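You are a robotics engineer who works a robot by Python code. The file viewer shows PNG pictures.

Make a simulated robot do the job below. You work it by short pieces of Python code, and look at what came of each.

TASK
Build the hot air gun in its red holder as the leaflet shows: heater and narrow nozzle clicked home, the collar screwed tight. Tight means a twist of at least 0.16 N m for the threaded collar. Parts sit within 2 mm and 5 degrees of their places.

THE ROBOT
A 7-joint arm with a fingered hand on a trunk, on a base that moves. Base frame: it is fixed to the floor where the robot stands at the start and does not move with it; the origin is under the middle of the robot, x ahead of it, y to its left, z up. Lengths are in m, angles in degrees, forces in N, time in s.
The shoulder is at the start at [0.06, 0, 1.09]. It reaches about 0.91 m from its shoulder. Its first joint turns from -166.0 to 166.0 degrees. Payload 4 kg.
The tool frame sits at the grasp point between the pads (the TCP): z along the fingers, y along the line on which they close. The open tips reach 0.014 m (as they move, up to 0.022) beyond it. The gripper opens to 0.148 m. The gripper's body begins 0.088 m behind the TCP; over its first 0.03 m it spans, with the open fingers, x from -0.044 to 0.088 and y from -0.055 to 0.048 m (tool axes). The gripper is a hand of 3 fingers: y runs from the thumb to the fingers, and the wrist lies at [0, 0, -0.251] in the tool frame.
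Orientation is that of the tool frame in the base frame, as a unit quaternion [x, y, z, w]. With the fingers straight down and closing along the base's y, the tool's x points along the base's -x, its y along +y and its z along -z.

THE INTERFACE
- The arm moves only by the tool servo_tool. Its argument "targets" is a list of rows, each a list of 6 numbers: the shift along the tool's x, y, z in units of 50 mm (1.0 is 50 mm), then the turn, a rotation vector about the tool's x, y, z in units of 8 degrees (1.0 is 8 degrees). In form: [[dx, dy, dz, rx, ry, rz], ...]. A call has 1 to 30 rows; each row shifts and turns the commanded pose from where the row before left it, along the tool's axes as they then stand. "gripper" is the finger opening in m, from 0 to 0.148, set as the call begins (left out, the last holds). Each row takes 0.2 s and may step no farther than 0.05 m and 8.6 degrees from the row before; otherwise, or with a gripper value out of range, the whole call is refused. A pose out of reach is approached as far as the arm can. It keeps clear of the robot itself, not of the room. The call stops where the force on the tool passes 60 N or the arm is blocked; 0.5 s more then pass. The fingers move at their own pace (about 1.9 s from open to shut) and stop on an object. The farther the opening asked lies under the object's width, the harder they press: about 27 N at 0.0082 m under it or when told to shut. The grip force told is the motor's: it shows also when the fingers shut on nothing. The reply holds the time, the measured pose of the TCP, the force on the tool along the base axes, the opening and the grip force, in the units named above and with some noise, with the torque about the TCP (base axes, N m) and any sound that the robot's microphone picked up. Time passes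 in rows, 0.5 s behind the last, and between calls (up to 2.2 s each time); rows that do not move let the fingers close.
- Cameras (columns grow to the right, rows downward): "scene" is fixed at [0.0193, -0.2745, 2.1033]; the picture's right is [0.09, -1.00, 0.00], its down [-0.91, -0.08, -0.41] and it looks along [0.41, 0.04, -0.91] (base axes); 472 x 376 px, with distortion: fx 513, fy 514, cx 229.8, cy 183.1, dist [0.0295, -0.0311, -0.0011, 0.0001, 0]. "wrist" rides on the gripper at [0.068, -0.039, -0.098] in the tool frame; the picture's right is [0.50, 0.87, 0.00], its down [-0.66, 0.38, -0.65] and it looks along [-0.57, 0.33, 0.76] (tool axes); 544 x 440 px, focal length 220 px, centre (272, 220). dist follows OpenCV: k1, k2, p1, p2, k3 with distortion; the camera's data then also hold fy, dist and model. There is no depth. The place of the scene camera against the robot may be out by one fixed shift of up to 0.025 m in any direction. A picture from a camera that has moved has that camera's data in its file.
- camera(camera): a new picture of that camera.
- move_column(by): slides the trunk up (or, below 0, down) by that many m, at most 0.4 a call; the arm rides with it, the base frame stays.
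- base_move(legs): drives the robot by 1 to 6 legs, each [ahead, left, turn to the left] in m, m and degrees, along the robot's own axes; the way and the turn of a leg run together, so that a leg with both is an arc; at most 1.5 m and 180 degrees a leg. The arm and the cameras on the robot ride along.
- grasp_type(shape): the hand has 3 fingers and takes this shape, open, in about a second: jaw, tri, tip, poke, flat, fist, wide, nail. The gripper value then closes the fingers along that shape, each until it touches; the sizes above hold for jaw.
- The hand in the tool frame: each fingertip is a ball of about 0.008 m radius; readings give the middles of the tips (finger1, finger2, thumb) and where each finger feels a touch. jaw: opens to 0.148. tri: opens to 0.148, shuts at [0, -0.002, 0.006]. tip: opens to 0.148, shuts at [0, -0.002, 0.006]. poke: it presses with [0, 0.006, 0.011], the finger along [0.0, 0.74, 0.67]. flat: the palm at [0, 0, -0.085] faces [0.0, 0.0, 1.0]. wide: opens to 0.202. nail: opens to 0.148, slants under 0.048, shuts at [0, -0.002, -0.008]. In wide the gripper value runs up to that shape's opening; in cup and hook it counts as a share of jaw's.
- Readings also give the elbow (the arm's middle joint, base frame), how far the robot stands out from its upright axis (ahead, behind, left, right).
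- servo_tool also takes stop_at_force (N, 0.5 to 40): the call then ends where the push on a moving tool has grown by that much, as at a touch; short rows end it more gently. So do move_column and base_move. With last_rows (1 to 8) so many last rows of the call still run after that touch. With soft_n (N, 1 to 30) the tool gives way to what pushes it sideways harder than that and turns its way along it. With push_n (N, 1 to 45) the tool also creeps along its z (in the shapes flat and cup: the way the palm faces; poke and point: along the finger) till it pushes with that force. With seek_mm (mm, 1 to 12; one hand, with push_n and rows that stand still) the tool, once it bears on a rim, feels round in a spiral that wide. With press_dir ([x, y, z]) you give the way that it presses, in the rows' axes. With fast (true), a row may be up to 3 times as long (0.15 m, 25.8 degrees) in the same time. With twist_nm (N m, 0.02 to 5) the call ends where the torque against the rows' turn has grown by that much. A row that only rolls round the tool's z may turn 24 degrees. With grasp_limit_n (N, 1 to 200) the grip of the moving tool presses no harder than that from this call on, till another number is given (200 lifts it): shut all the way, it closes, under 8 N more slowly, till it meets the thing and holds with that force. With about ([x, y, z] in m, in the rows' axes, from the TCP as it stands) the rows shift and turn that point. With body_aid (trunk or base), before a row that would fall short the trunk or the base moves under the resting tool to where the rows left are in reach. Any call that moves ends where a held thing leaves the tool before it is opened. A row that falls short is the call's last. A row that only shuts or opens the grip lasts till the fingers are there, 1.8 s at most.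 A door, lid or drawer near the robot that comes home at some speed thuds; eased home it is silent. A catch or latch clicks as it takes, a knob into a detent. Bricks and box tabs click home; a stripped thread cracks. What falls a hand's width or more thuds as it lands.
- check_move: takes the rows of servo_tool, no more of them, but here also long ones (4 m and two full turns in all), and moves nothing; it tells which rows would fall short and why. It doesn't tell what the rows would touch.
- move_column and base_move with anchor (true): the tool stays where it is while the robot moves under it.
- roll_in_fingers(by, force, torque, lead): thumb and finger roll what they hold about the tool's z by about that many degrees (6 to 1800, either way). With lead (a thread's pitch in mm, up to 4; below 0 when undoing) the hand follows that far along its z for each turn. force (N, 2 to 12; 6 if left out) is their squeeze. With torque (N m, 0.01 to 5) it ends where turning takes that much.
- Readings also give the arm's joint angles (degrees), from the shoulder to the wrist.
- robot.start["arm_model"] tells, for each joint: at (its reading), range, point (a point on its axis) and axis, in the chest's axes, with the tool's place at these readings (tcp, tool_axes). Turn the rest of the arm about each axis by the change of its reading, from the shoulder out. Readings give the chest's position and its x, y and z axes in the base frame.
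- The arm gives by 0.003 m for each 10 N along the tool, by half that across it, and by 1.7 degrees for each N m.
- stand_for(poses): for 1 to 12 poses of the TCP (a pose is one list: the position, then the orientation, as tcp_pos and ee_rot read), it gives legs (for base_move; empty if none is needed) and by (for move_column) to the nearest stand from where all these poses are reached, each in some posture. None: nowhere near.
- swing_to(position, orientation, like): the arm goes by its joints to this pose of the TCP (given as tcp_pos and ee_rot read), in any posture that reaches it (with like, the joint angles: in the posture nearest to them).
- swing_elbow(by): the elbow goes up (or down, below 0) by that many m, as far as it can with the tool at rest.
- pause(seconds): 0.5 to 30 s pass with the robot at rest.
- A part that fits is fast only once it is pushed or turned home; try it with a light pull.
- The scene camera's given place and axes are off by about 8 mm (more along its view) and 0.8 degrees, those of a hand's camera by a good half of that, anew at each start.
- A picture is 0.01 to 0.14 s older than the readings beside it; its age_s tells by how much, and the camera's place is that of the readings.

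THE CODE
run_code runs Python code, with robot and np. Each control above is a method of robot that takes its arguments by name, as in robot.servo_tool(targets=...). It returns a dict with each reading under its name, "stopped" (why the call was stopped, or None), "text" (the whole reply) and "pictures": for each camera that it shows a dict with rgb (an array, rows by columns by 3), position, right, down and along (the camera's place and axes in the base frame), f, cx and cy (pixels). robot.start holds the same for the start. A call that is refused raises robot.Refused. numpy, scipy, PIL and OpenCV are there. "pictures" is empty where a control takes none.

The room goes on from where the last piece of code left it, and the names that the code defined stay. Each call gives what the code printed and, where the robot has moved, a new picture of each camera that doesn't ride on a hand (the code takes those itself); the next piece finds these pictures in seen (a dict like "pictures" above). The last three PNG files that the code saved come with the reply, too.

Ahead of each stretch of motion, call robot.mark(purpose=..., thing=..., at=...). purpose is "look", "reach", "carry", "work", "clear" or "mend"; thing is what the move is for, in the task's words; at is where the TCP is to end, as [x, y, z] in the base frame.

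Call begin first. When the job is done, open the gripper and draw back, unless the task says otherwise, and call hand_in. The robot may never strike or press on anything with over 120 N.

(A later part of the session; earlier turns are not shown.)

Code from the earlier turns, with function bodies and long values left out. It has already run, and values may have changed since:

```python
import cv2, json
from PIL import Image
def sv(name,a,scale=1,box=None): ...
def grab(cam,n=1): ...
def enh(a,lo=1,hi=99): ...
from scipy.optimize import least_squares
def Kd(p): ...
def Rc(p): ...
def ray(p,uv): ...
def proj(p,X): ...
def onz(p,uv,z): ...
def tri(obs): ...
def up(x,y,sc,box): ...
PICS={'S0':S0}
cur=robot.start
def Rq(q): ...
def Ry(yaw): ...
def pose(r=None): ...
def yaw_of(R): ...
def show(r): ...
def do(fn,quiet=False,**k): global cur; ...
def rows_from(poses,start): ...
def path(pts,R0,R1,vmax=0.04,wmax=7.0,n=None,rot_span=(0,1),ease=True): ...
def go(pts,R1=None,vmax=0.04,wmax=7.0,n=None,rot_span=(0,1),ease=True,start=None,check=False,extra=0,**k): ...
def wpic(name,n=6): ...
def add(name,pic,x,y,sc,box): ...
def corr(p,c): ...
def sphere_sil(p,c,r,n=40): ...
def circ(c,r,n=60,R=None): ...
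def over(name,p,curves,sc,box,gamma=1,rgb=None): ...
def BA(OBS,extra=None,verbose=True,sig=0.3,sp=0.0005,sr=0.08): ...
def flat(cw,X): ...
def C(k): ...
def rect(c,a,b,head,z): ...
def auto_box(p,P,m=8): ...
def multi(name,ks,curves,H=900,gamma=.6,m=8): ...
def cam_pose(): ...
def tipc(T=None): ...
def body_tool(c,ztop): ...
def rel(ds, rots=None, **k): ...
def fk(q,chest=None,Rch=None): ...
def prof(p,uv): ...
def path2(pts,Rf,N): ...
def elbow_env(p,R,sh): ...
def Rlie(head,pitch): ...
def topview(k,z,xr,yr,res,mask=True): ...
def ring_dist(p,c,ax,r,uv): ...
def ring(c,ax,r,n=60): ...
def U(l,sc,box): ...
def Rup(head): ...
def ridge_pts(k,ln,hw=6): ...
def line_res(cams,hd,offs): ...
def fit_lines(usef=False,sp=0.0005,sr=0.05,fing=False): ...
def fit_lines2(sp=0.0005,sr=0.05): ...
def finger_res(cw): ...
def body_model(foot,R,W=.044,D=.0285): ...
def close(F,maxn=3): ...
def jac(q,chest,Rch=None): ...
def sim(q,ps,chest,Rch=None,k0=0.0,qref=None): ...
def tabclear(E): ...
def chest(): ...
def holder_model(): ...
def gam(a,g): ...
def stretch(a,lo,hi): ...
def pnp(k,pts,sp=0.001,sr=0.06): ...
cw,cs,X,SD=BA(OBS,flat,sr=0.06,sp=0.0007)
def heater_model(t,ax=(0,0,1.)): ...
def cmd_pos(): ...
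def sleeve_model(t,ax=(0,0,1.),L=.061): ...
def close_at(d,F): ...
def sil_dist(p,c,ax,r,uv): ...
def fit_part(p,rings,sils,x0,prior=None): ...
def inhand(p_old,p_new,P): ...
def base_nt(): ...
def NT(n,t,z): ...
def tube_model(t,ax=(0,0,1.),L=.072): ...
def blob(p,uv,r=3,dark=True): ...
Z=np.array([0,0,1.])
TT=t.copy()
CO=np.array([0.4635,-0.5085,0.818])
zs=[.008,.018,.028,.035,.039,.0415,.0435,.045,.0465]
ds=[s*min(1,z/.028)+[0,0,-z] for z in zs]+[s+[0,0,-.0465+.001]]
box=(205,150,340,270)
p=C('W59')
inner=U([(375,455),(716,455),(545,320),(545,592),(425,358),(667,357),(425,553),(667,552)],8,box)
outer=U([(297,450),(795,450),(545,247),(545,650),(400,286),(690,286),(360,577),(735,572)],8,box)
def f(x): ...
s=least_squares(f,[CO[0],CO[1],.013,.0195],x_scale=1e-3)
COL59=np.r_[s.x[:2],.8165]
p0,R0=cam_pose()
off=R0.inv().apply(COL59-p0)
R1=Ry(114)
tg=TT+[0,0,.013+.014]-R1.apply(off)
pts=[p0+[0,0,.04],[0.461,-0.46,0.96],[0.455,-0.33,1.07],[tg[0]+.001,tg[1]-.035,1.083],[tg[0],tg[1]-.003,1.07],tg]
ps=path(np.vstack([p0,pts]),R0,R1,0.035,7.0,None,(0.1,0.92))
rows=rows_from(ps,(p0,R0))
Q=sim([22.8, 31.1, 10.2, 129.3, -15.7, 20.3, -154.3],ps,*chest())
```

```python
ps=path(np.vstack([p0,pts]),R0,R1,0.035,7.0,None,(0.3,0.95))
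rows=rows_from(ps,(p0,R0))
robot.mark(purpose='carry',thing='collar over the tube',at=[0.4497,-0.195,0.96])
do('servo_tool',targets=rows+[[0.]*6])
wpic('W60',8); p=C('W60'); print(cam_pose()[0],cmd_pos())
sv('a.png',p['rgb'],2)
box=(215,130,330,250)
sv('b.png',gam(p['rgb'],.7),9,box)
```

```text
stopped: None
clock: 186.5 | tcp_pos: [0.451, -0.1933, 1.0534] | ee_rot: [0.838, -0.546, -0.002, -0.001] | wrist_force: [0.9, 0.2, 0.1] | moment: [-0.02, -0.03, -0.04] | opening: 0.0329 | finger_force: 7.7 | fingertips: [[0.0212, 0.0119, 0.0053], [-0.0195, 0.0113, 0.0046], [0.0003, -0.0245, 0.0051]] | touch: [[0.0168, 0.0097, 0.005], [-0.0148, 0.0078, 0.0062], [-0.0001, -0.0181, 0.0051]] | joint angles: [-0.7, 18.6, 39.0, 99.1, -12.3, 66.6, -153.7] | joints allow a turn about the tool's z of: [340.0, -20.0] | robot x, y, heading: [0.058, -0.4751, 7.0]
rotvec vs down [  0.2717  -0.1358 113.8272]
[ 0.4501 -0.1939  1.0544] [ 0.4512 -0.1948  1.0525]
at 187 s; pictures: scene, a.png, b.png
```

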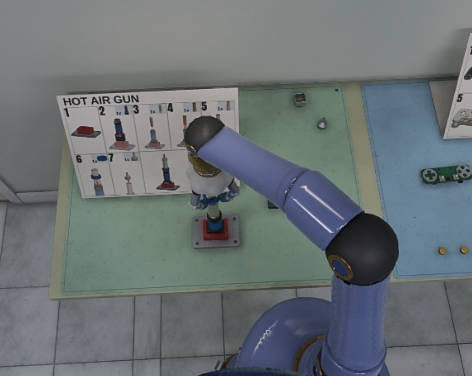

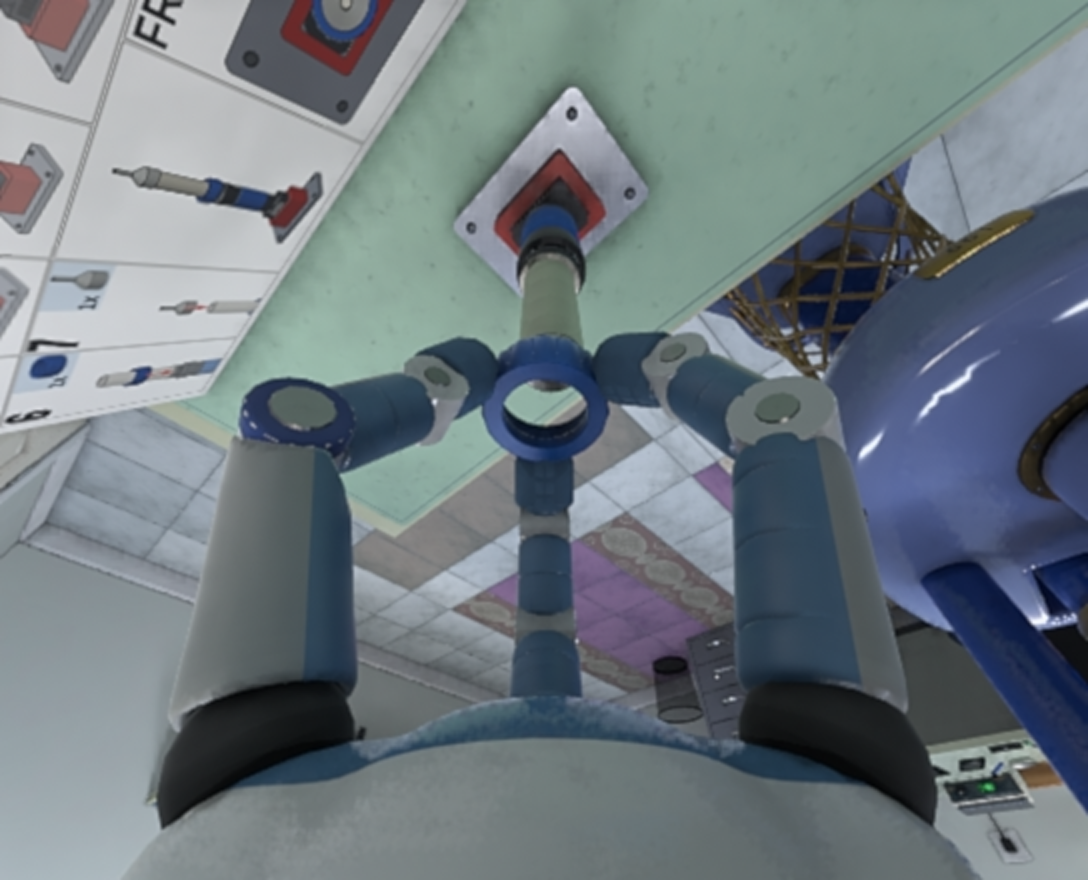

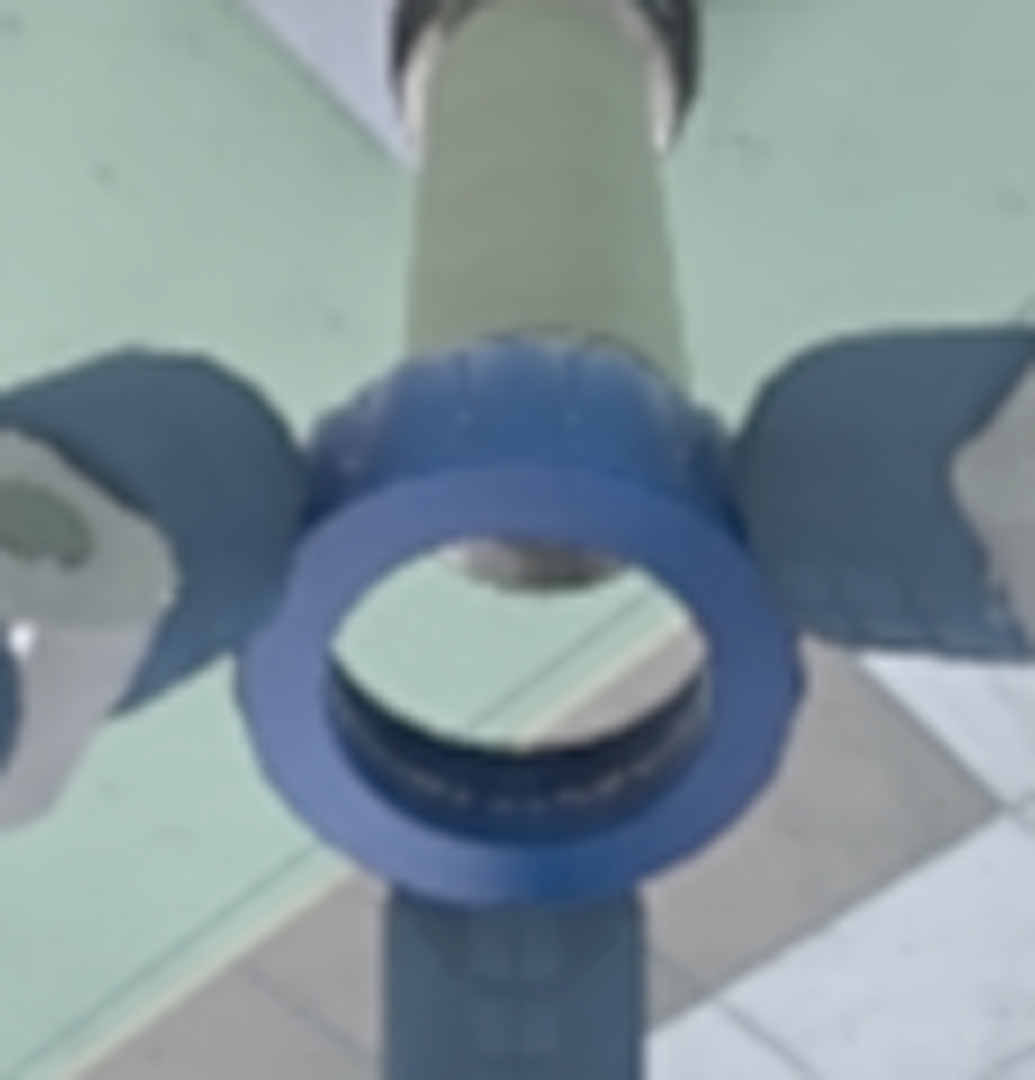

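```python
pts={n:blob(p,proj(p,X[n][None])[0]) for n in ('sBR','sFR','sBL')}
q=pnp('W60',pts)
far=U([(545,591),(480,579),(610,577),(450,558),(636,562)],9,box)
sil=U([(418,180),(409,340),(667,180),(686,360)],9,box)
fl=U([(397,90),(680,92)],9,box)
def f(x):
    t=np.array([x[0],x[1],1.0226]); b=np.array([x[2],x[3],.9473]); ax=(t-b)/np.linalg.norm(t-b)
    return np.r_[ring_dist(q,t-ax*.0005,ax,x[4],far),sil_dist(q,t-ax*.03,ax,x[4],sil),ring_dist(q,b+ax*.001,ax,x[4]+.0024,fl),(x[2]-.4494)/.001*.3,(x[3]+.1958)/.001*.3]
s=least_squares(f,[*TT[:2],.4494,-.1956,.012],x_scale=1e-3); print(s.x,np.round(s.fun,1))
T60=np.r_[s.x[:2],1.0226]
cc=inhand(C('W59'),q,COL59); ca=Rc(q)@Rc(C('W59')).T@Z; print('collar',cc,np.degrees(ca[:2]),'offset',(T60-cc)*1e3)
def collar_model(c,ax=Z): return [ring(c,ax,.0128),ring(c,ax,.0186),ring(c-ax*.013,ax,.019)]
over('b.png',q,collar_model(cc,ca)+[ring(T60,Z,.012),ring(TT,Z,.012)],9,box,.7);
```

```text
pnp shift mm [ 0.4663 -0.3064 -0.4707] res [-0.04  0.05  0.    0.09  0.05 -0.21]
[ 0.4496 -0.1967  0.4497 -0.1969  0.0121] [ 0.1  0.2 -0.1 -0.2 -0.3 -0.  -0.6  0.2 -0.4  0.7  0.5  0.1 -0.3]
collar [ 0.4504 -0.1948  1.0522] [ 0.613  -0.2874] offset [ -0.7172  -1.9406 -29.6465]
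at 187 s; pictures: b.png
```

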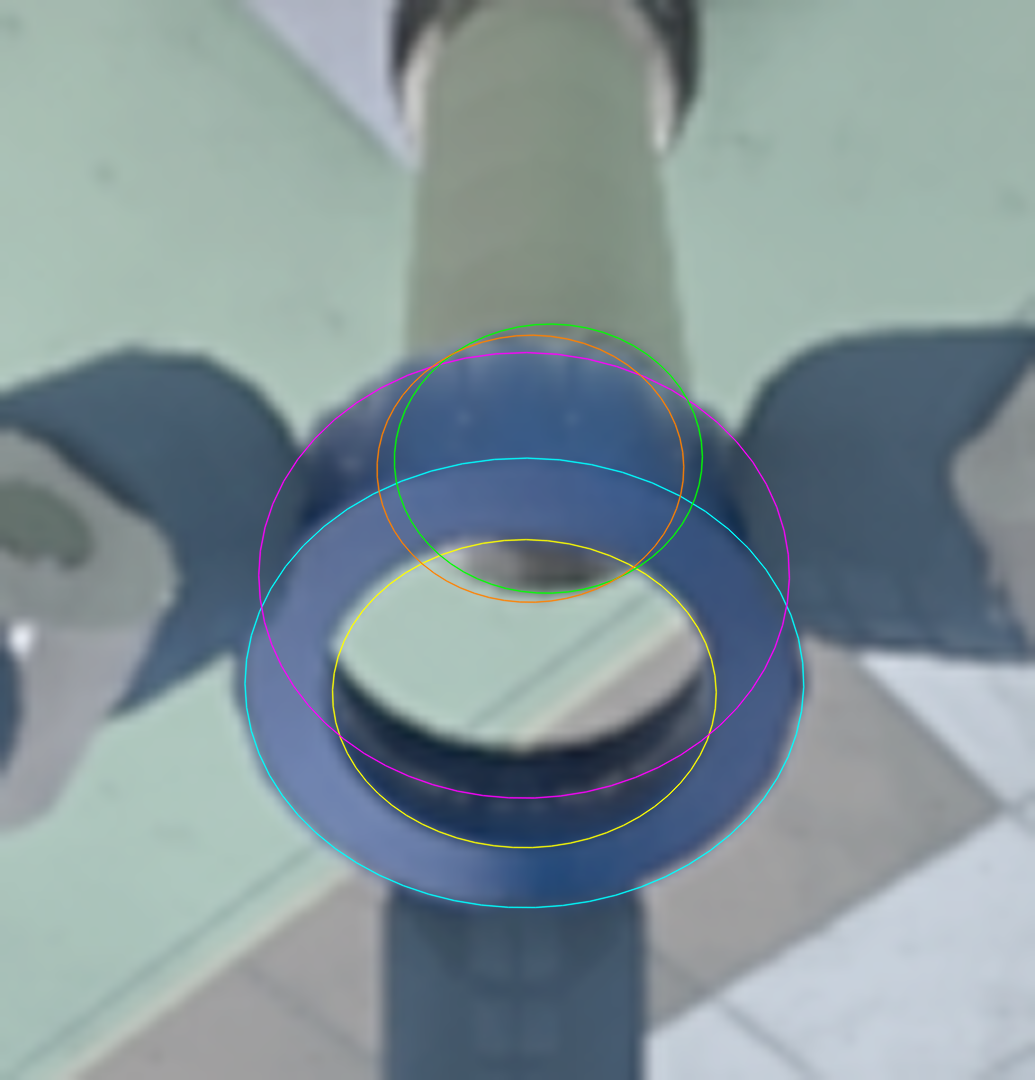

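```python
s=np.array([-0.0008,-0.0017,0]); w=np.array([-.2,-.4,0])
zs=[.004,.009,.014,.018,.021,.0225]
rel([s*min(1,z/.009)+[0,0,-z] for z in zs],[w*min(1,z/.009) for z in zs],stop_at_force=2.5)
wpic('W61',8); p=C('W61'); print(cmd_pos())
box=(235,160,310,240)
sv('b.png',gam(p['rgb'],.7),13,box)
```

```text
stopped: None
clock: 188.2 | tcp_pos: [0.4506, -0.1968, 1.0294] | ee_rot: [0.84, -0.543, 0.004, -0.001] | wrist_force: [0.4, -0.5, 0.2] | moment: [0.0, -0.02, 0.0] | opening: 0.0325 | finger_force: 8.2 | fingertips: [[0.0214, 0.0118, 0.0061], [-0.0195, 0.0113, 0.0046], [0.0003, -0.0245, 0.0051]] | touch: [[0.0169, 0.0099, 0.0048], [-0.0142, 0.0079, 0.006], [-0.0002, -0.0179, 0.0042]] | joint angles: [-1.1, 19.6, 38.5, 102.3, -14.0, 62.6, -152.9] | joints allow a turn about the tool's z of: [340.0, -60.0] | robot x, y, heading: [0.058, -0.4751, 7.0]
rotvec vs down [ -0.544   -0.136  114.2397]
cam tcp [ 0.4491 -0.1966  1.0298] [ -0.5028  -0.322  114.2377] moved mm [ -1.0085  -2.6525 -24.5359]
[ 0.4504 -0.1965  1.0299]
at 188 s; pictures: scene, b.png
```

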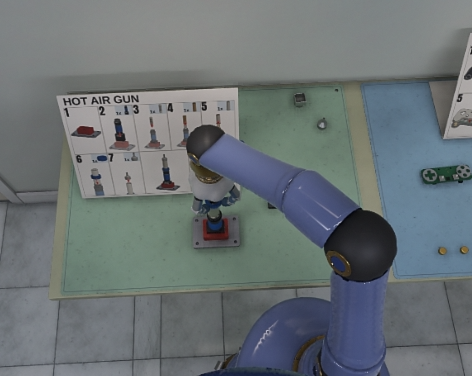

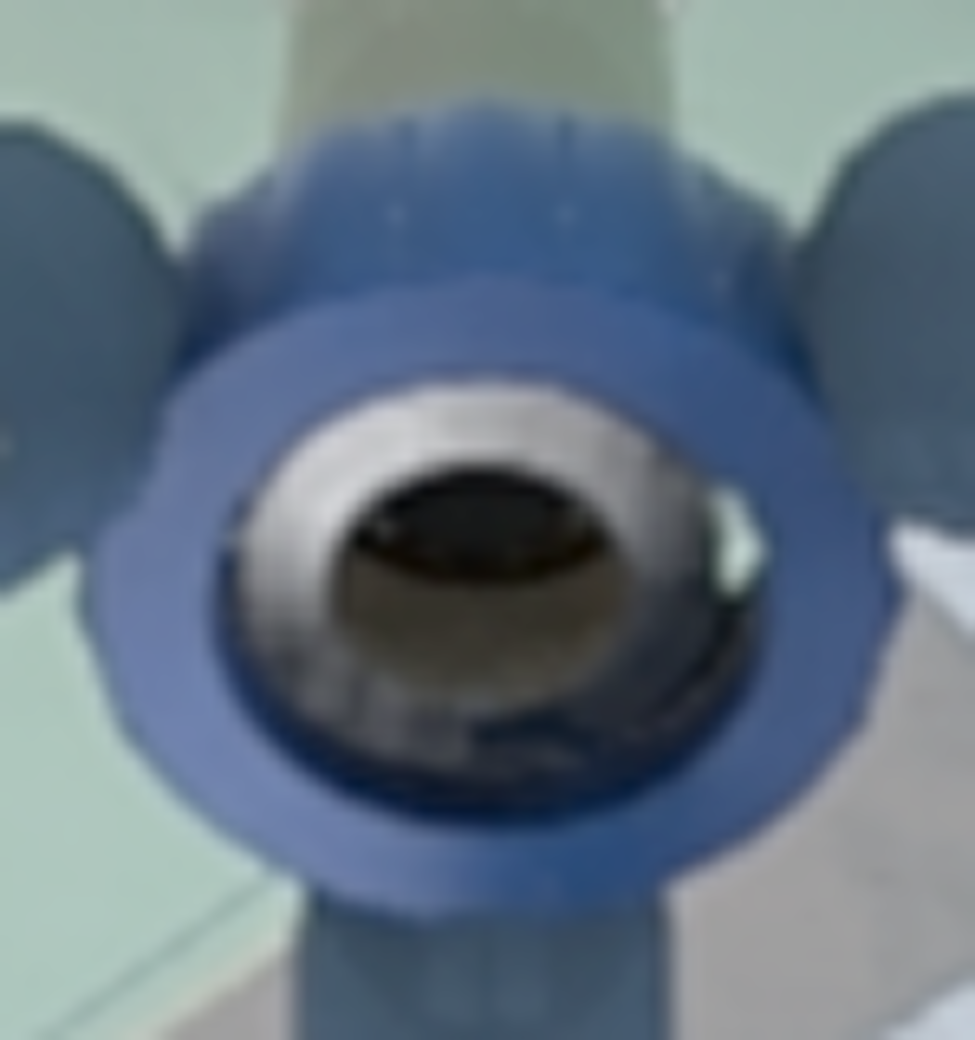

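```python
pts={n:blob(p,proj(p,X[n][None])[0]) for n in ('sBR','sFR','sBL')}
q=pnp('W61',pts)
hole=U([(332,588),(628,588),(480,462),(480,707),(372,503),(588,503),(378,675),(585,675)],13,box)
s=least_squares(lambda x:ring_dist(q,np.r_[x[:2],1.0226],Z,x[2],hole),[.4496,-.1967,.007],x_scale=1e-3); print(s.x,np.round(s.fun,1)); T61=np.r_[s.x[:2],1.0226]
inner=U([(213,600),(768,600),(490,375),(490,828),(290,440),(690,440),(300,765),(685,765)],13,box)
cc=inhand(C('W59'),q,COL59); ca=Rc(q)@Rc(C('W59')).T@Z
s=least_squares(lambda x:ring_dist(q,np.r_[x[:2],cc[2]],ca,x[2],inner),[.4496,-.1967,.0128],x_scale=1e-3); print(s.x,np.round(s.fun,1),cc,np.degrees(ca[:2]))
print('offset',(T61[:2]-s.x[:2])*1e3,(T61-cc)*1e3)
```

```text
pnp shift mm [ 0.0949 -0.8434 -0.1064] res [-0.01 -0.04  0.05  0.19  0.01 -0.2 ]
[ 0.4479 -0.1962  0.0072] [-0.1 -0.1  0.2 -0.  -0.1 -0.1  0.1  0.1]
[ 0.4497 -0.1981  0.0129] [-0.2 -0.2 -0.   0.2  0.2  0.1 -0.   0.1] [ 0.449  -0.198   1.0281] [-0.1456  0.0665]
offset [-1.7962  1.9226] [-1.1285  1.7912 -5.4786]
at 188 s; pictures: none, as the robot has not moved
```

```python
def PQ(k,names,r=3):
    p=C(k); return pnp(k,{n:blob(p,proj(p,X[n][None])[0],r=r) for n in names})
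q56=PQ('W56',('sFR','sFL','sBR'),4); q60=PQ('W60',('sBR','sFR','sBL')); q61=PQ('W61',('sBR','sFR','sBL'))
b0=(235,105,310,265)
hole56=U([(193,1076),(415,1073),(304,1000),(304,1150),(226,1024),(384,1023),(227,1129),(384,1126)],8,b0)
s=least_squares(lambda x:np.r_[ring_dist(q56,x[:3],Z,x[3],hole56),ring_dist(q61,x[:3],Z,x[3],hole)],[.4496,-.1967,1.0226,.007],x_scale=1e-3); print(s.x,np.round(s.fun,1))
b60=(215,130,330,250)
far=U([(545,591),(480,579),(610,577),(450,558),(636,562)],9,b60); sil60=U([(418,180),(409,340),(667,180),(686,360)],9,b60)
s=least_squares(lambda x:np.r_[ring_dist(q60,x[:3]-[0,0,.0003],Z,.0119,far),sil_dist(q60,x[:3],Z,.012,sil60),ring_dist(q61,x[:3],Z,x[3],hole)],[.4496,-.1967,1.0226,.007],x_scale=1e-3); print(s.x,np.round(s.fun,1))
for k,qq in (('W60',q60),('W61',q61)): print(k,qq['position'],PICS[k].get('age_s'))
bb=(235,95,315,240)
A=[over(None,qq,[ring(np.array([.4494,-.1962,.9335]),Z,.0175),ring(np.array([.4494,-.1962,.948]),Z,.0145),ring(np.array([.4496,-.1967,1.0226]),Z,.012),ring(np.array([.4496,-.1967,1.0226]),Z,.0072)],8,bb,.7) for qq in (q60,q61)]
Image.fromarray(np.hstack(A)).save('a.png')
```

```text
pnp shift mm [ 0.0315 -0.5555 -0.4919] res [-0.06  0.2   0.06 -0.07 -0.02 -0.2 ]
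pnp shift mm [ 0.4663 -0.3064 -0.4707] res [-0.04  0.05  0.    0.09  0.05 -0.21]
pnp shift mm [ 0.0949 -0.8434 -0.1064] res [-0.01 -0.04  0.05  0.19  0.01 -0.2 ]
[ 0.4485 -0.1965  1.0239  0.0071] [-0.2  0.4 -0.2  0.1 -0.4 -0.1 -0.1  0.3 -0.3  0.1  0.5 -0.3  0.   0.4 -0.3  0.1]
[ 0.4489 -0.1967  1.0233  0.0071] [-1.  -0.6 -1.3 -0.8 -1.5  0.6  0.   0.  -0.8 -0.4  0.4 -0.7  0.9 -1.  -0.4  0.5  1.1]
W60 [ 0.5157 -0.2421  1.1572] 0.017
W61 [ 0.5133 -0.2442  1.1342] 0.02
at 188 s; pictures: a.png
```

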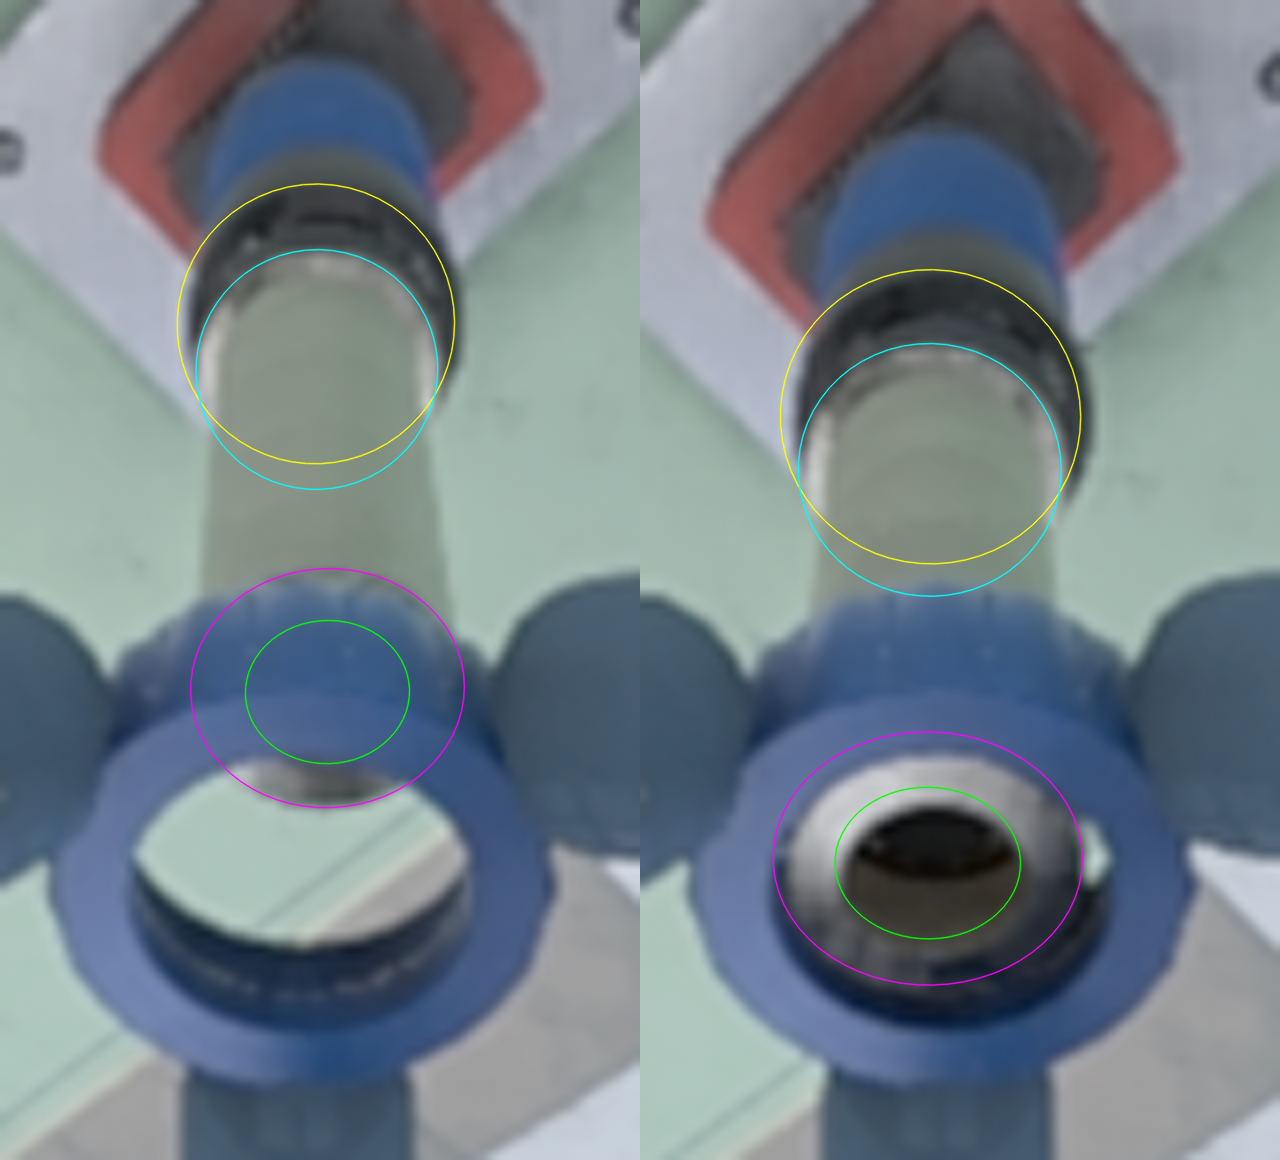

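```python
s=np.array([-0.0007,0.0011,0])
ds=[s,s+[0,0,-.0003]]+[s+[0,0,-z] for z in (.0015,.003,.005,.008,.012,.016)]
rel(ds,stop_at_force=2.5)
wpic('W62',8); p=C('W62'); print(cmd_pos())
box=(225,130,320,250)
sv('b.png',gam(p['rgb'],.7),9,box)
```

```text
stopped: stopped in row 6: the force on the tool changed by as much as was asked; the commanded pose now lies on the row's line, as far along as the tool got
clock: 189.9 | tcp_pos: [0.45, -0.1954, 1.0279] | ee_rot: [0.84, -0.542, 0.004, -0.001] | wrist_force: [-0.2, 0.5, 0.4] | moment: [-0.03, 0.03, 0.02] | opening: 0.0322 | finger_force: 8.0 | fingertips: [[0.0215, 0.0117, 0.0057], [-0.0195, 0.0113, 0.0046], [0.0003, -0.0245, 0.0051]] | touch: [[0.0172, 0.0088, 0.0055], [-0.0137, 0.0082, 0.0061], [0.0, -0.0182, 0.0062]] | joint angles: [-1.3, 19.8, 38.5, 102.5, -14.1, 62.3, -152.5] | joints allow a turn about the tool's z of: [340.0, -60.0] | robot x, y, heading: [0.058, -0.4751, 7.0] | stopped in row 6: the force on the tool changed by as much as was asked; the commanded pose now lies on the row's line, as far along as the tool got
rotvec vs down [ -0.5445  -0.1361 114.336 ]
cam tcp [ 0.4471 -0.1954  1.0291] [ -0.5479  -0.0816 114.3657] moved mm [-2.038  1.127 -0.767]
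[ 0.4498 -0.1957  1.0275]
at 190 s; pictures: scene, b.png
```

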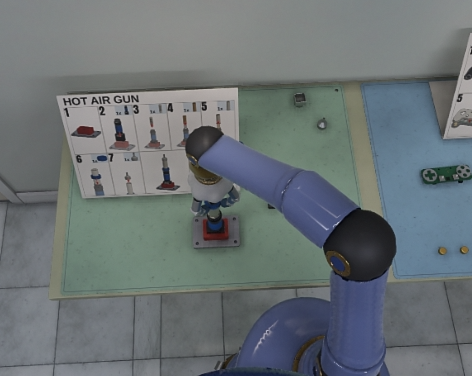

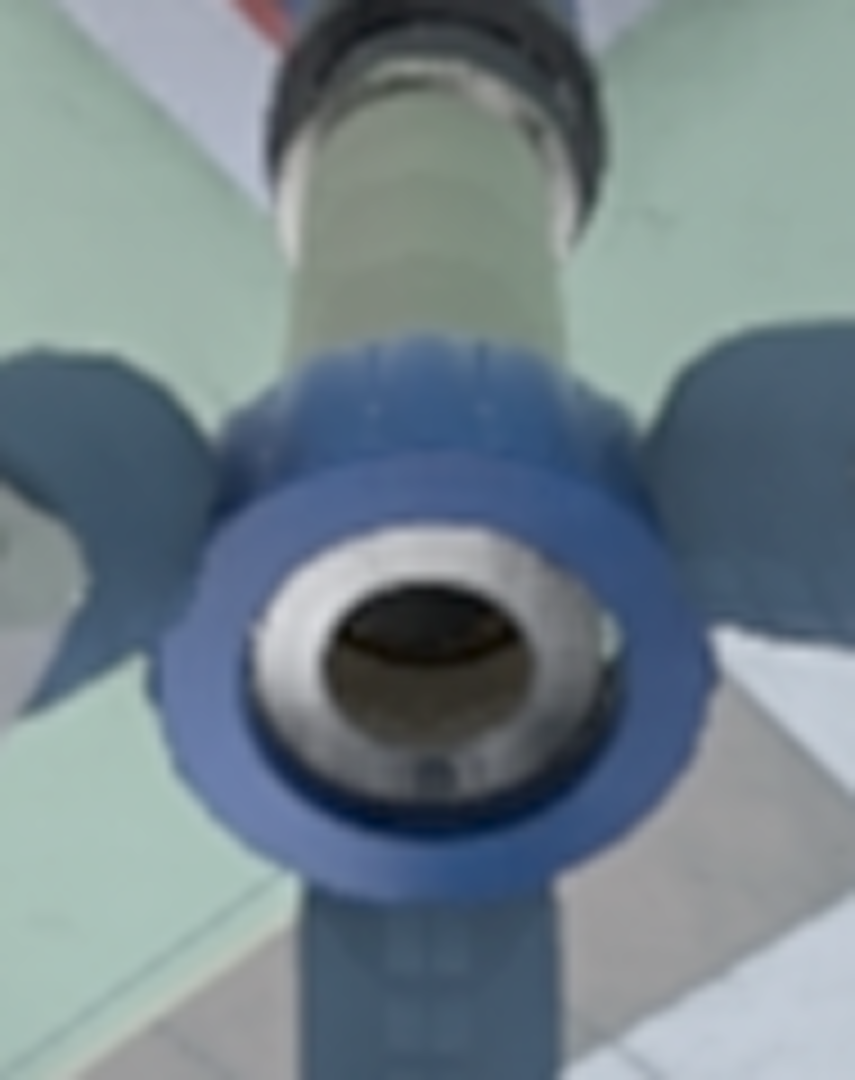

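```python
s=np.array([-0.00065,0.00047,0])
ds=[s+[0,0,.0004],s+[0,0,.0002]]+[s+[0,0,-z] for z in (.0008,.002,.004,.007,.011,.015)]
rel(ds,stop_at_force=2.5)
wpic('W63',8); p=C('W63'); print(cmd_pos())
sv('b.png',gam(p['rgb'],.7),9,box)
```

```text
stopped: stopped in row 6: the force on the tool changed by as much as was asked; the commanded pose now lies on the row's line, as far along as the tool got
clock: 191.6 | tcp_pos: [0.4511, -0.1947, 1.0279] | ee_rot: [0.84, -0.543, 0.004, -0.001] | wrist_force: [0.1, 0.1, 0.1] | moment: [-0.02, -0.01, -0.01] | opening: 0.0326 | finger_force: 7.4 | fingertips: [[0.0215, 0.0117, 0.0057], [-0.0195, 0.0113, 0.0046], [0.0003, -0.0245, 0.0051]] | touch: [[0.0168, 0.0095, 0.0062], [-0.0139, 0.008, 0.006], [0.0006, -0.0186, 0.0047]] | joint angles: [-1.4, 20.0, 38.5, 102.3, -14.3, 62.3, -152.4] | joints allow a turn about the tool's z of: [340.0, -60.0] | robot x, y, heading: [0.058, -0.4751, 7.0] | stopped in row 6: the force on the tool changed by as much as was asked; the commanded pose now lies on the row's line, as far along as the tool got
rotvec vs down [ -0.544   -0.136  114.2397]
cam tcp [ 0.4502 -0.1954  1.0271] [ -0.5396  -0.042  114.2702] moved mm [ 3.1354  0.0644 -1.9929]
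[ 0.4491 -0.1952  1.0265]
at 192 s; pictures: scene, b.png
```

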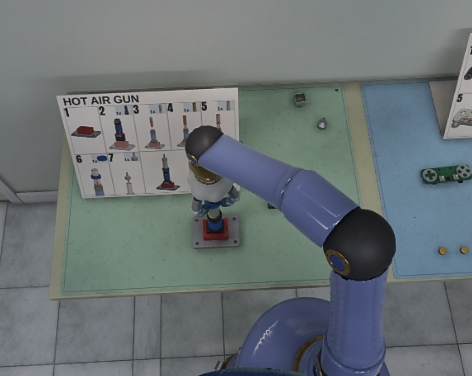

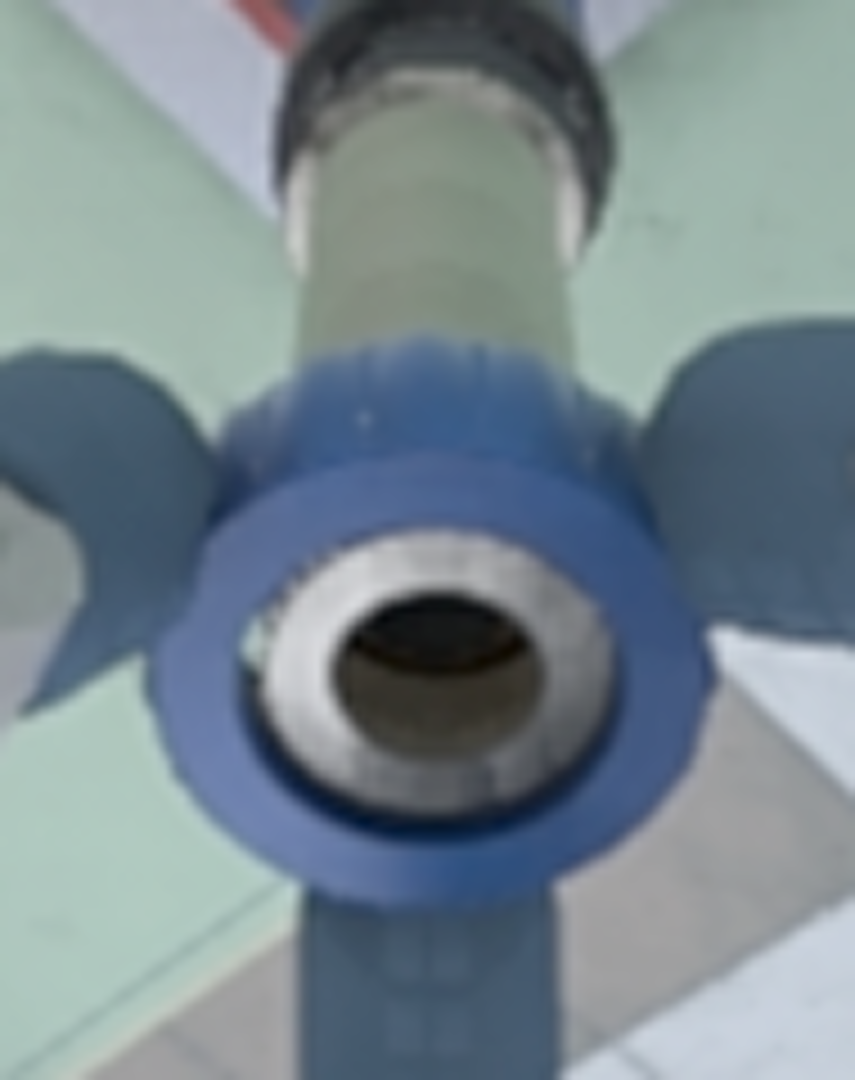

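```python
q62=PQ('W62',('sBR','sFR','sBL')); q63=PQ('W63',('sBR','sFR','sBL'))
def edge_ring(p,c,ax,r,angs=np.arange(0,360,10),w=2.2,ch=None,sign=0):
    # subpixel edges along the normals of a model ring
    from scipy.ndimage import map_coordinates
    g=p['rgb'].astype(float); g=g.mean(2) if ch is None else g@np.array(ch)
    a=np.cross(ax,[0,1,0.]); a/=np.linalg.norm(a); b=np.cross(ax,a); out=[]
    for t in np.radians(angs):
        e=np.cos(t)*a+np.sin(t)*b; tg=-np.sin(t)*a+np.cos(t)*b
        u=proj(p,np.array([c+r*e,c+r*e+tg*1e-4,c+r*1.01*e])); d=u[1]-u[0]; n=np.array([d[1],-d[0]])/np.linalg.norm(d); n*=np.sign(n@(u[2]-u[0]))
        ss=np.arange(-w,w+.01,.1); v=map_coordinates(g,[u[0][1]+ss*n[1],u[0][0]+ss*n[0]],order=3); dv=np.gradient(v); dv=np.abs(dv) if sign==0 else dv*sign
        i=dv.argmax()
        if 1<i<len(ss)-2 and dv[i]>.4: out.append(u[0]+ss[i]*n)
    return np.array(out)
A=[]
for qq,h in ((q61,(480,584,13,(235,160))),(q62,(430,663,9,box)),(q63,(438,675,9,box))):
    c=onz(qq,up(*h),1.0238); E=edge_ring(qq,c,Z,.0071,sign=1)
    s=least_squares(lambda x:ring_dist(qq,np.r_[x[:2],1.0238],Z,x[2],E),[*c[:2],.0071],x_scale=1e-3,loss='soft_l1',f_scale=.2); t=np.r_[s.x[:2],1.0238]
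    cc=inhand(C('W59'),qq,COL59); ca=Rc(qq)@Rc(C('W59')).T@Z
    E2=edge_ring(qq,cc,ca,.0128,ch=(-1,0,1),sign=1)
    s2=least_squares(lambda x:ring_dist(qq,np.r_[x[:2],cc[2]],ca,x[2],E2),[*cc[:2],.0128],x_scale=1e-3,loss='soft_l1',f_scale=.2)
    print('cam',qq['position'],'tube',s.x,len(E),'collar',cc,s2.x,len(E2),'off',(s.x[:2]-s2.x[:2])*1e3,'depth',cc[2]-1.0238)
    A.append(over(None,qq,[ring(t,Z,.0071),ring(t,Z,.012),ring(np.r_[s2.x[:2],cc[2]],ca,.0128),ring(np.r_[s2.x[:2],cc[2]-.003],ca,.0128)],10,(243,180,303,232),.6))
Image.fromarray(np.hstack(A)).save('a.png')
Image.fromarray(np.hstack([cv2.resize(gam(qq['rgb'][180:232,243:303],.55),None,fx=10,fy=10,interpolation=cv2.INTER_CUBIC) for qq in (q60,q62,q63)])).save('b.png')
```

```text
pnp shift mm [ 0.9106  0.2307 -0.79  ] res [ 0.05  0.08 -0.15  0.01  0.03 -0.18]
pnp shift mm [-0.6108  0.3719 -0.0108] res [-0.02 -0.16 -0.12  0.18  0.15  0.04]
cam [ 0.5133 -0.2442  1.1342] tube [ 0.4491 -0.1968  0.0069] 34 collar [ 0.449  -0.198   1.0281] [ 0.4495 -0.198   0.0127] 36 off [-0.3527  1.2236] depth 0.004278585911778432
cam [ 0.5123 -0.2415  1.1328] tube [ 0.4487 -0.1959  0.0072] 36 collar [ 0.4478 -0.1958  1.0266] [ 0.4487 -0.1964  0.0128] 36 off [-0.0156  0.5061] depth 0.002824689593196039
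cam [ 0.5139 -0.2414  1.1316] tube [ 0.4498 -0.1962  0.0072] 36 collar [ 0.4493 -0.1956  1.0255] [ 0.4501 -0.1958  0.0128] 36 off [-0.2661 -0.3715] depth 0.0016548938150025005
at 192 s; pictures: a.png, b.png
```

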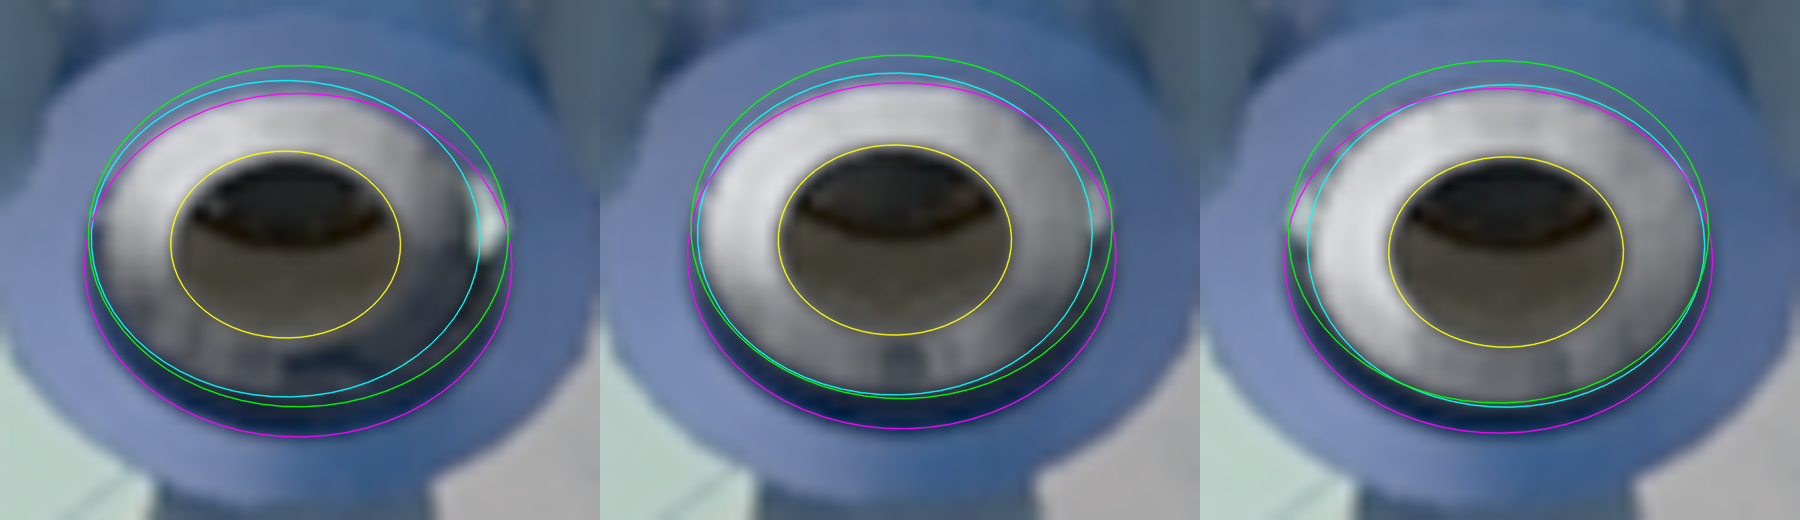

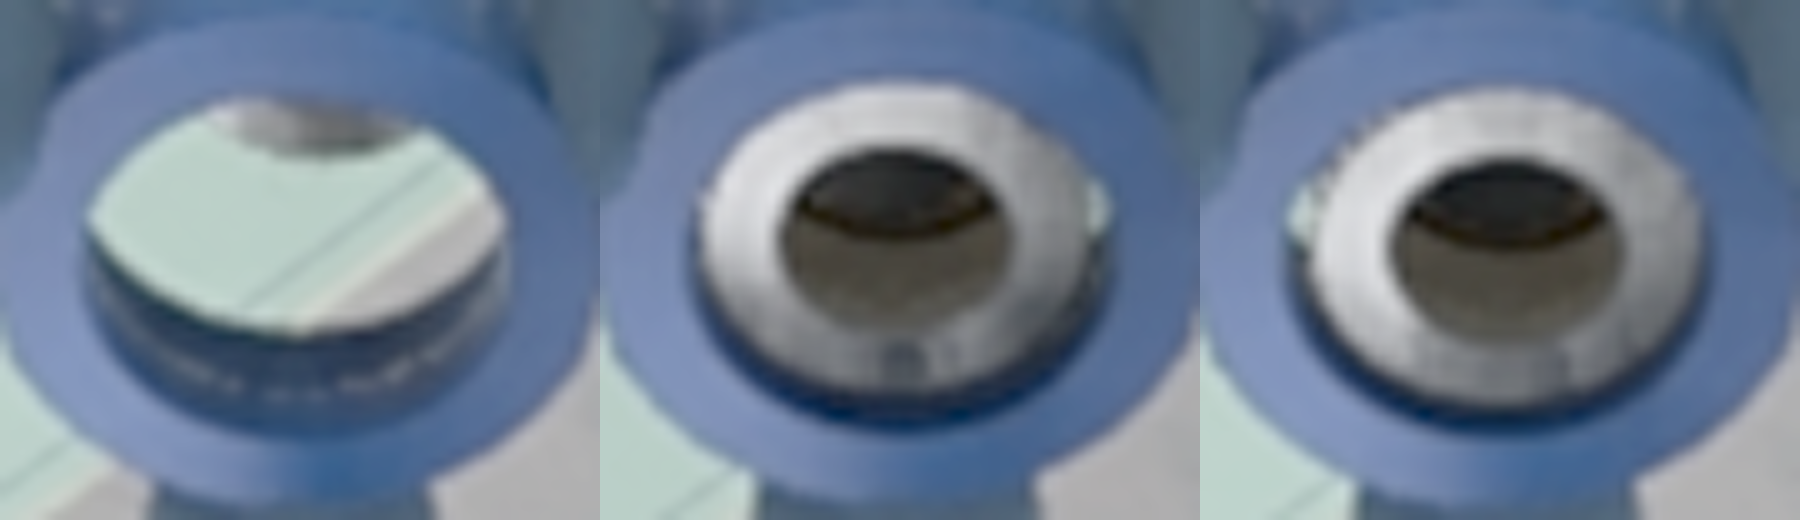

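```python
do('servo_tool',targets=[[0.]*6]*3,push_n=4,seek_mm=3)
print(cur['text'][-600:])
wpic('W64',8); p=C('W64'); print(cam_pose()[0],cmd_pos())
sv('a.png',p['rgb'],2)
sv('b.png',gam(p['rgb'],.7),9,box)
```

```text
stopped: None
clock: 208.4 | tcp_pos: [0.4527, -0.1967, 1.028] | ee_rot: [0.84, -0.542, 0.003, -0.001] | wrist_force: [-0.4, -0.1, -0.5] | mean force: [0.01, -0.03, 1.72] | moment: [0.01, -0.03, -0.02] | opening: 0.0341 | finger_force: 7.7 | fingertips: [[0.0208, 0.012, 0.0044], [-0.0195, 0.0113, 0.0046], [0.0003, -0.0245, 0.0051]] | touch: [[0.0156, 0.0089, 0.0053], [-0.0154, 0.0089, 0.0059], [0.0003, -0.018, 0.0051]] | joint angles: [-0.9, 20.1, 38.7, 102.1, -14.4, 62.5, -152.7] | joints allow a turn about the tool's z of: [340.0, -60.0] | the tool went since the first touch: [0.002, -0.0015, 0.0013] | robot x, y, heading: [0.058, -0.4751, 7.0]
rotvec vs down [ -0.4083  -0.1361 114.3363]
0.0113, 0.0046], [0.0003, -0.0245, 0.0051]]
touch: [[0.0156, 0.0089, 0.0053], [-0.0154, 0.0089, 0.0059], [0.0003, -0.018, 0.0051]]
joint angles: [-0.9, 20.1, 38.7, 102.1, -14.4, 62.5, -152.7]
elbow: [0.2524, -0.4291, 1.3963]
joints allow a turn about the tool's z of: [340.0, -60.0]
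the tool went since the first touch: [0.002, -0.0015, 0.0013]
trunk travel left (down, up): [-0.525, 0.065]
robot x, y, heading: [0.058, -0.4751, 7.0]
stands out: [0.508, 0.297, 0.312, 0.286]
chest position: [0.0563, -0.4776, 1.0887]
chest axes: [[0.9926, 0.1213, 0.0], [-0.1213, 0.9926, -0.0001], [0.0, 0.0001, 1.0]]
[ 0.4523 -0.1961  1.0289] [ 0.4527 -0.197   1.0274]
at 209 s; pictures: scene, a.png, b.png
```

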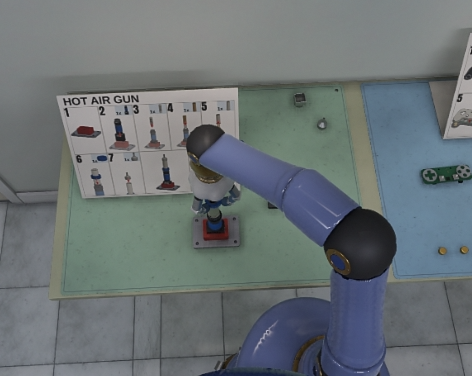

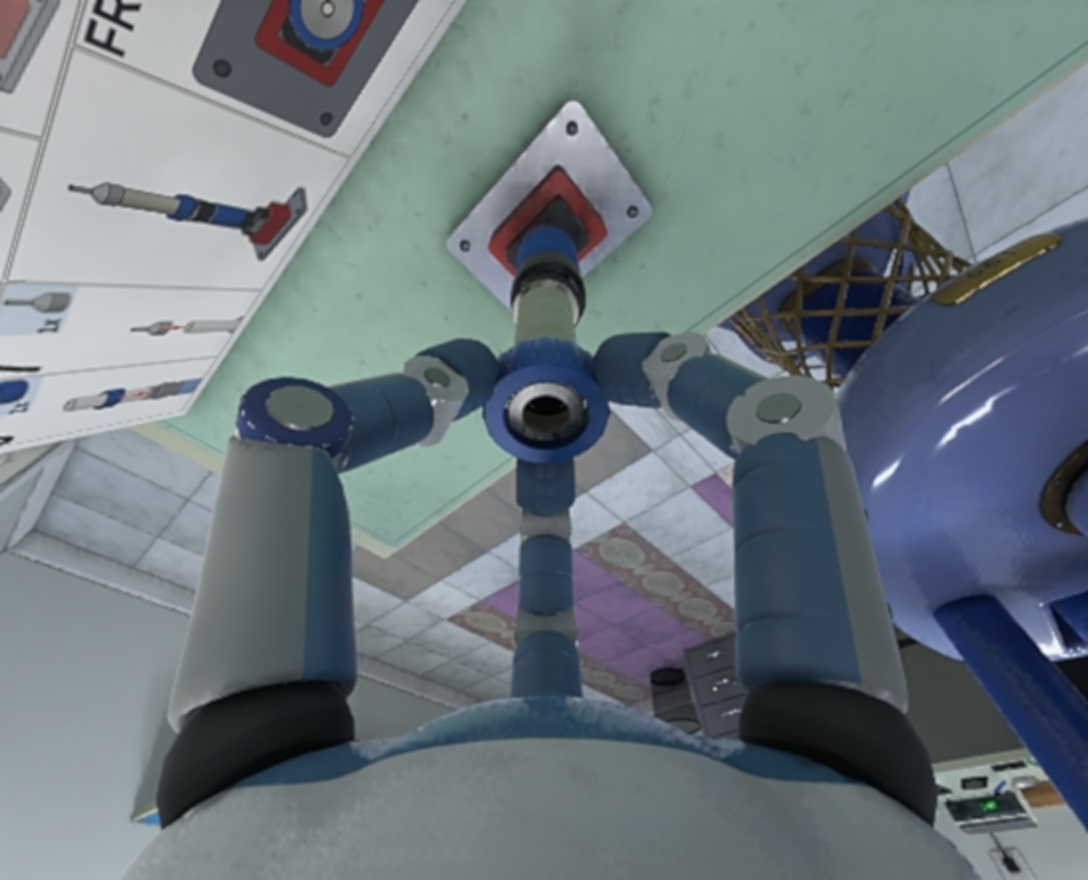

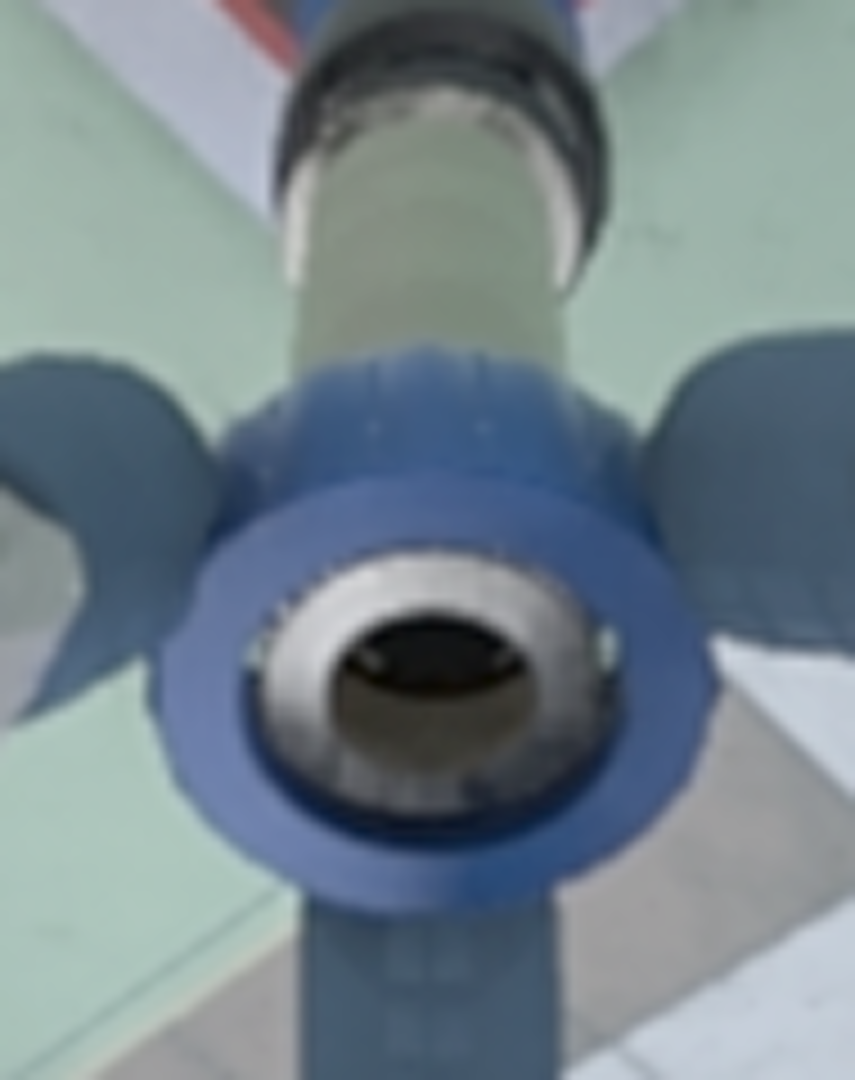

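```python
q64=PQ('W64',('sBR','sFR','sBL')); qq=q64
c=onz(qq,up(432,693,9,box),1.0238); E=edge_ring(qq,c,Z,.0071,sign=1)
s=least_squares(lambda x:ring_dist(qq,np.r_[x[:2],1.0238],Z,x[2],E),[*c[:2],.0071],x_scale=1e-3,loss='soft_l1',f_scale=.2); t64=np.r_[s.x[:2],1.0238]; print('tube',s.x)
def fit_collar(qq,c0,a0,verbose=True):
    x=np.r_[c0,a0[:2]]
    for it in range(2):
        ax=np.r_[x[3:],1]; ax/=np.linalg.norm(ax)
        Ei=edge_ring(qq,x[:3],ax,.0128,ch=(-1,0,1),sign=1,w=2.5)
        s=least_squares(lambda x:ring_dist(qq,x[:3],np.r_[x[3:],1],.0128,Ei),x,x_scale=[1e-3]*3+[.02]*2,loss='soft_l1',f_scale=.2); x=s.x
    return x
for k,qq in (('60',q60),('62',q62),('63',q63),('64',q64)):
    cc=inhand(C('W59'),qq,COL59); ca=Rc(qq)@Rc(C('W59')).T@Z
    print(k,cc,np.degrees(ca[:2]))
Lk=np.array(q64['along']); Lk[2]=0; Lk/=np.linalg.norm(Lk); print(Lk)
inner=U([(240,700),(625,700),(432,547),(432,851),(292,592),(573,592),(298,808),(568,808)],9,box)
outer=U([(152,690),(712,690),(432,474),(432,913),(260,520),(600,520),(225,838),(640,838)],9,box)
bot=U([(432,345),(320,372),(545,372)],9,box)
x,ax=fit_part(q64,[(inner,.0128,0),(outer,.0186,0),(bot,.0195,.013)],[],np.r_[cc,0,0]); print(x,np.degrees(ax[:2]),'tube-collar along look',(t64-x)@Lk*1e3,(t64-x)*1e3)
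```

```text
pnp shift mm [-0.7096 -0.4303 -0.8033] res [-0.02  0.09 -0.09  0.01  0.18 -0.15]
tube [ 0.4505 -0.1962  0.0071]
60 [ 0.4504 -0.1948  1.0522] [ 0.613  -0.2874]
62 [ 0.4478 -0.1958  1.0266] [-0.0885  0.2352]
63 [ 0.4493 -0.1956  1.0255] [-0.0301  0.2532]
64 [ 0.4514 -0.1972  1.0265] [0.0029 0.1739]
[-0.8115  0.5843  0.    ]
res [-0.1  0.   0.4 -0.   0.5  0.6 -0.1 -0.  -0.  -0.1 -0.4  0.4 -0.4 -0.5  0.  -0.   0.6 -0.2 -0.2] sd [0.2048 0.1531 0.3716] [0.5468 0.5992]
[ 0.4514 -0.197   1.0273] [-1.2706  1.5232] tube-collar along look 1.2028193979196304 [-0.8751  0.8431 -3.4536]
at 209 s; pictures: none, as the robot has not moved
```

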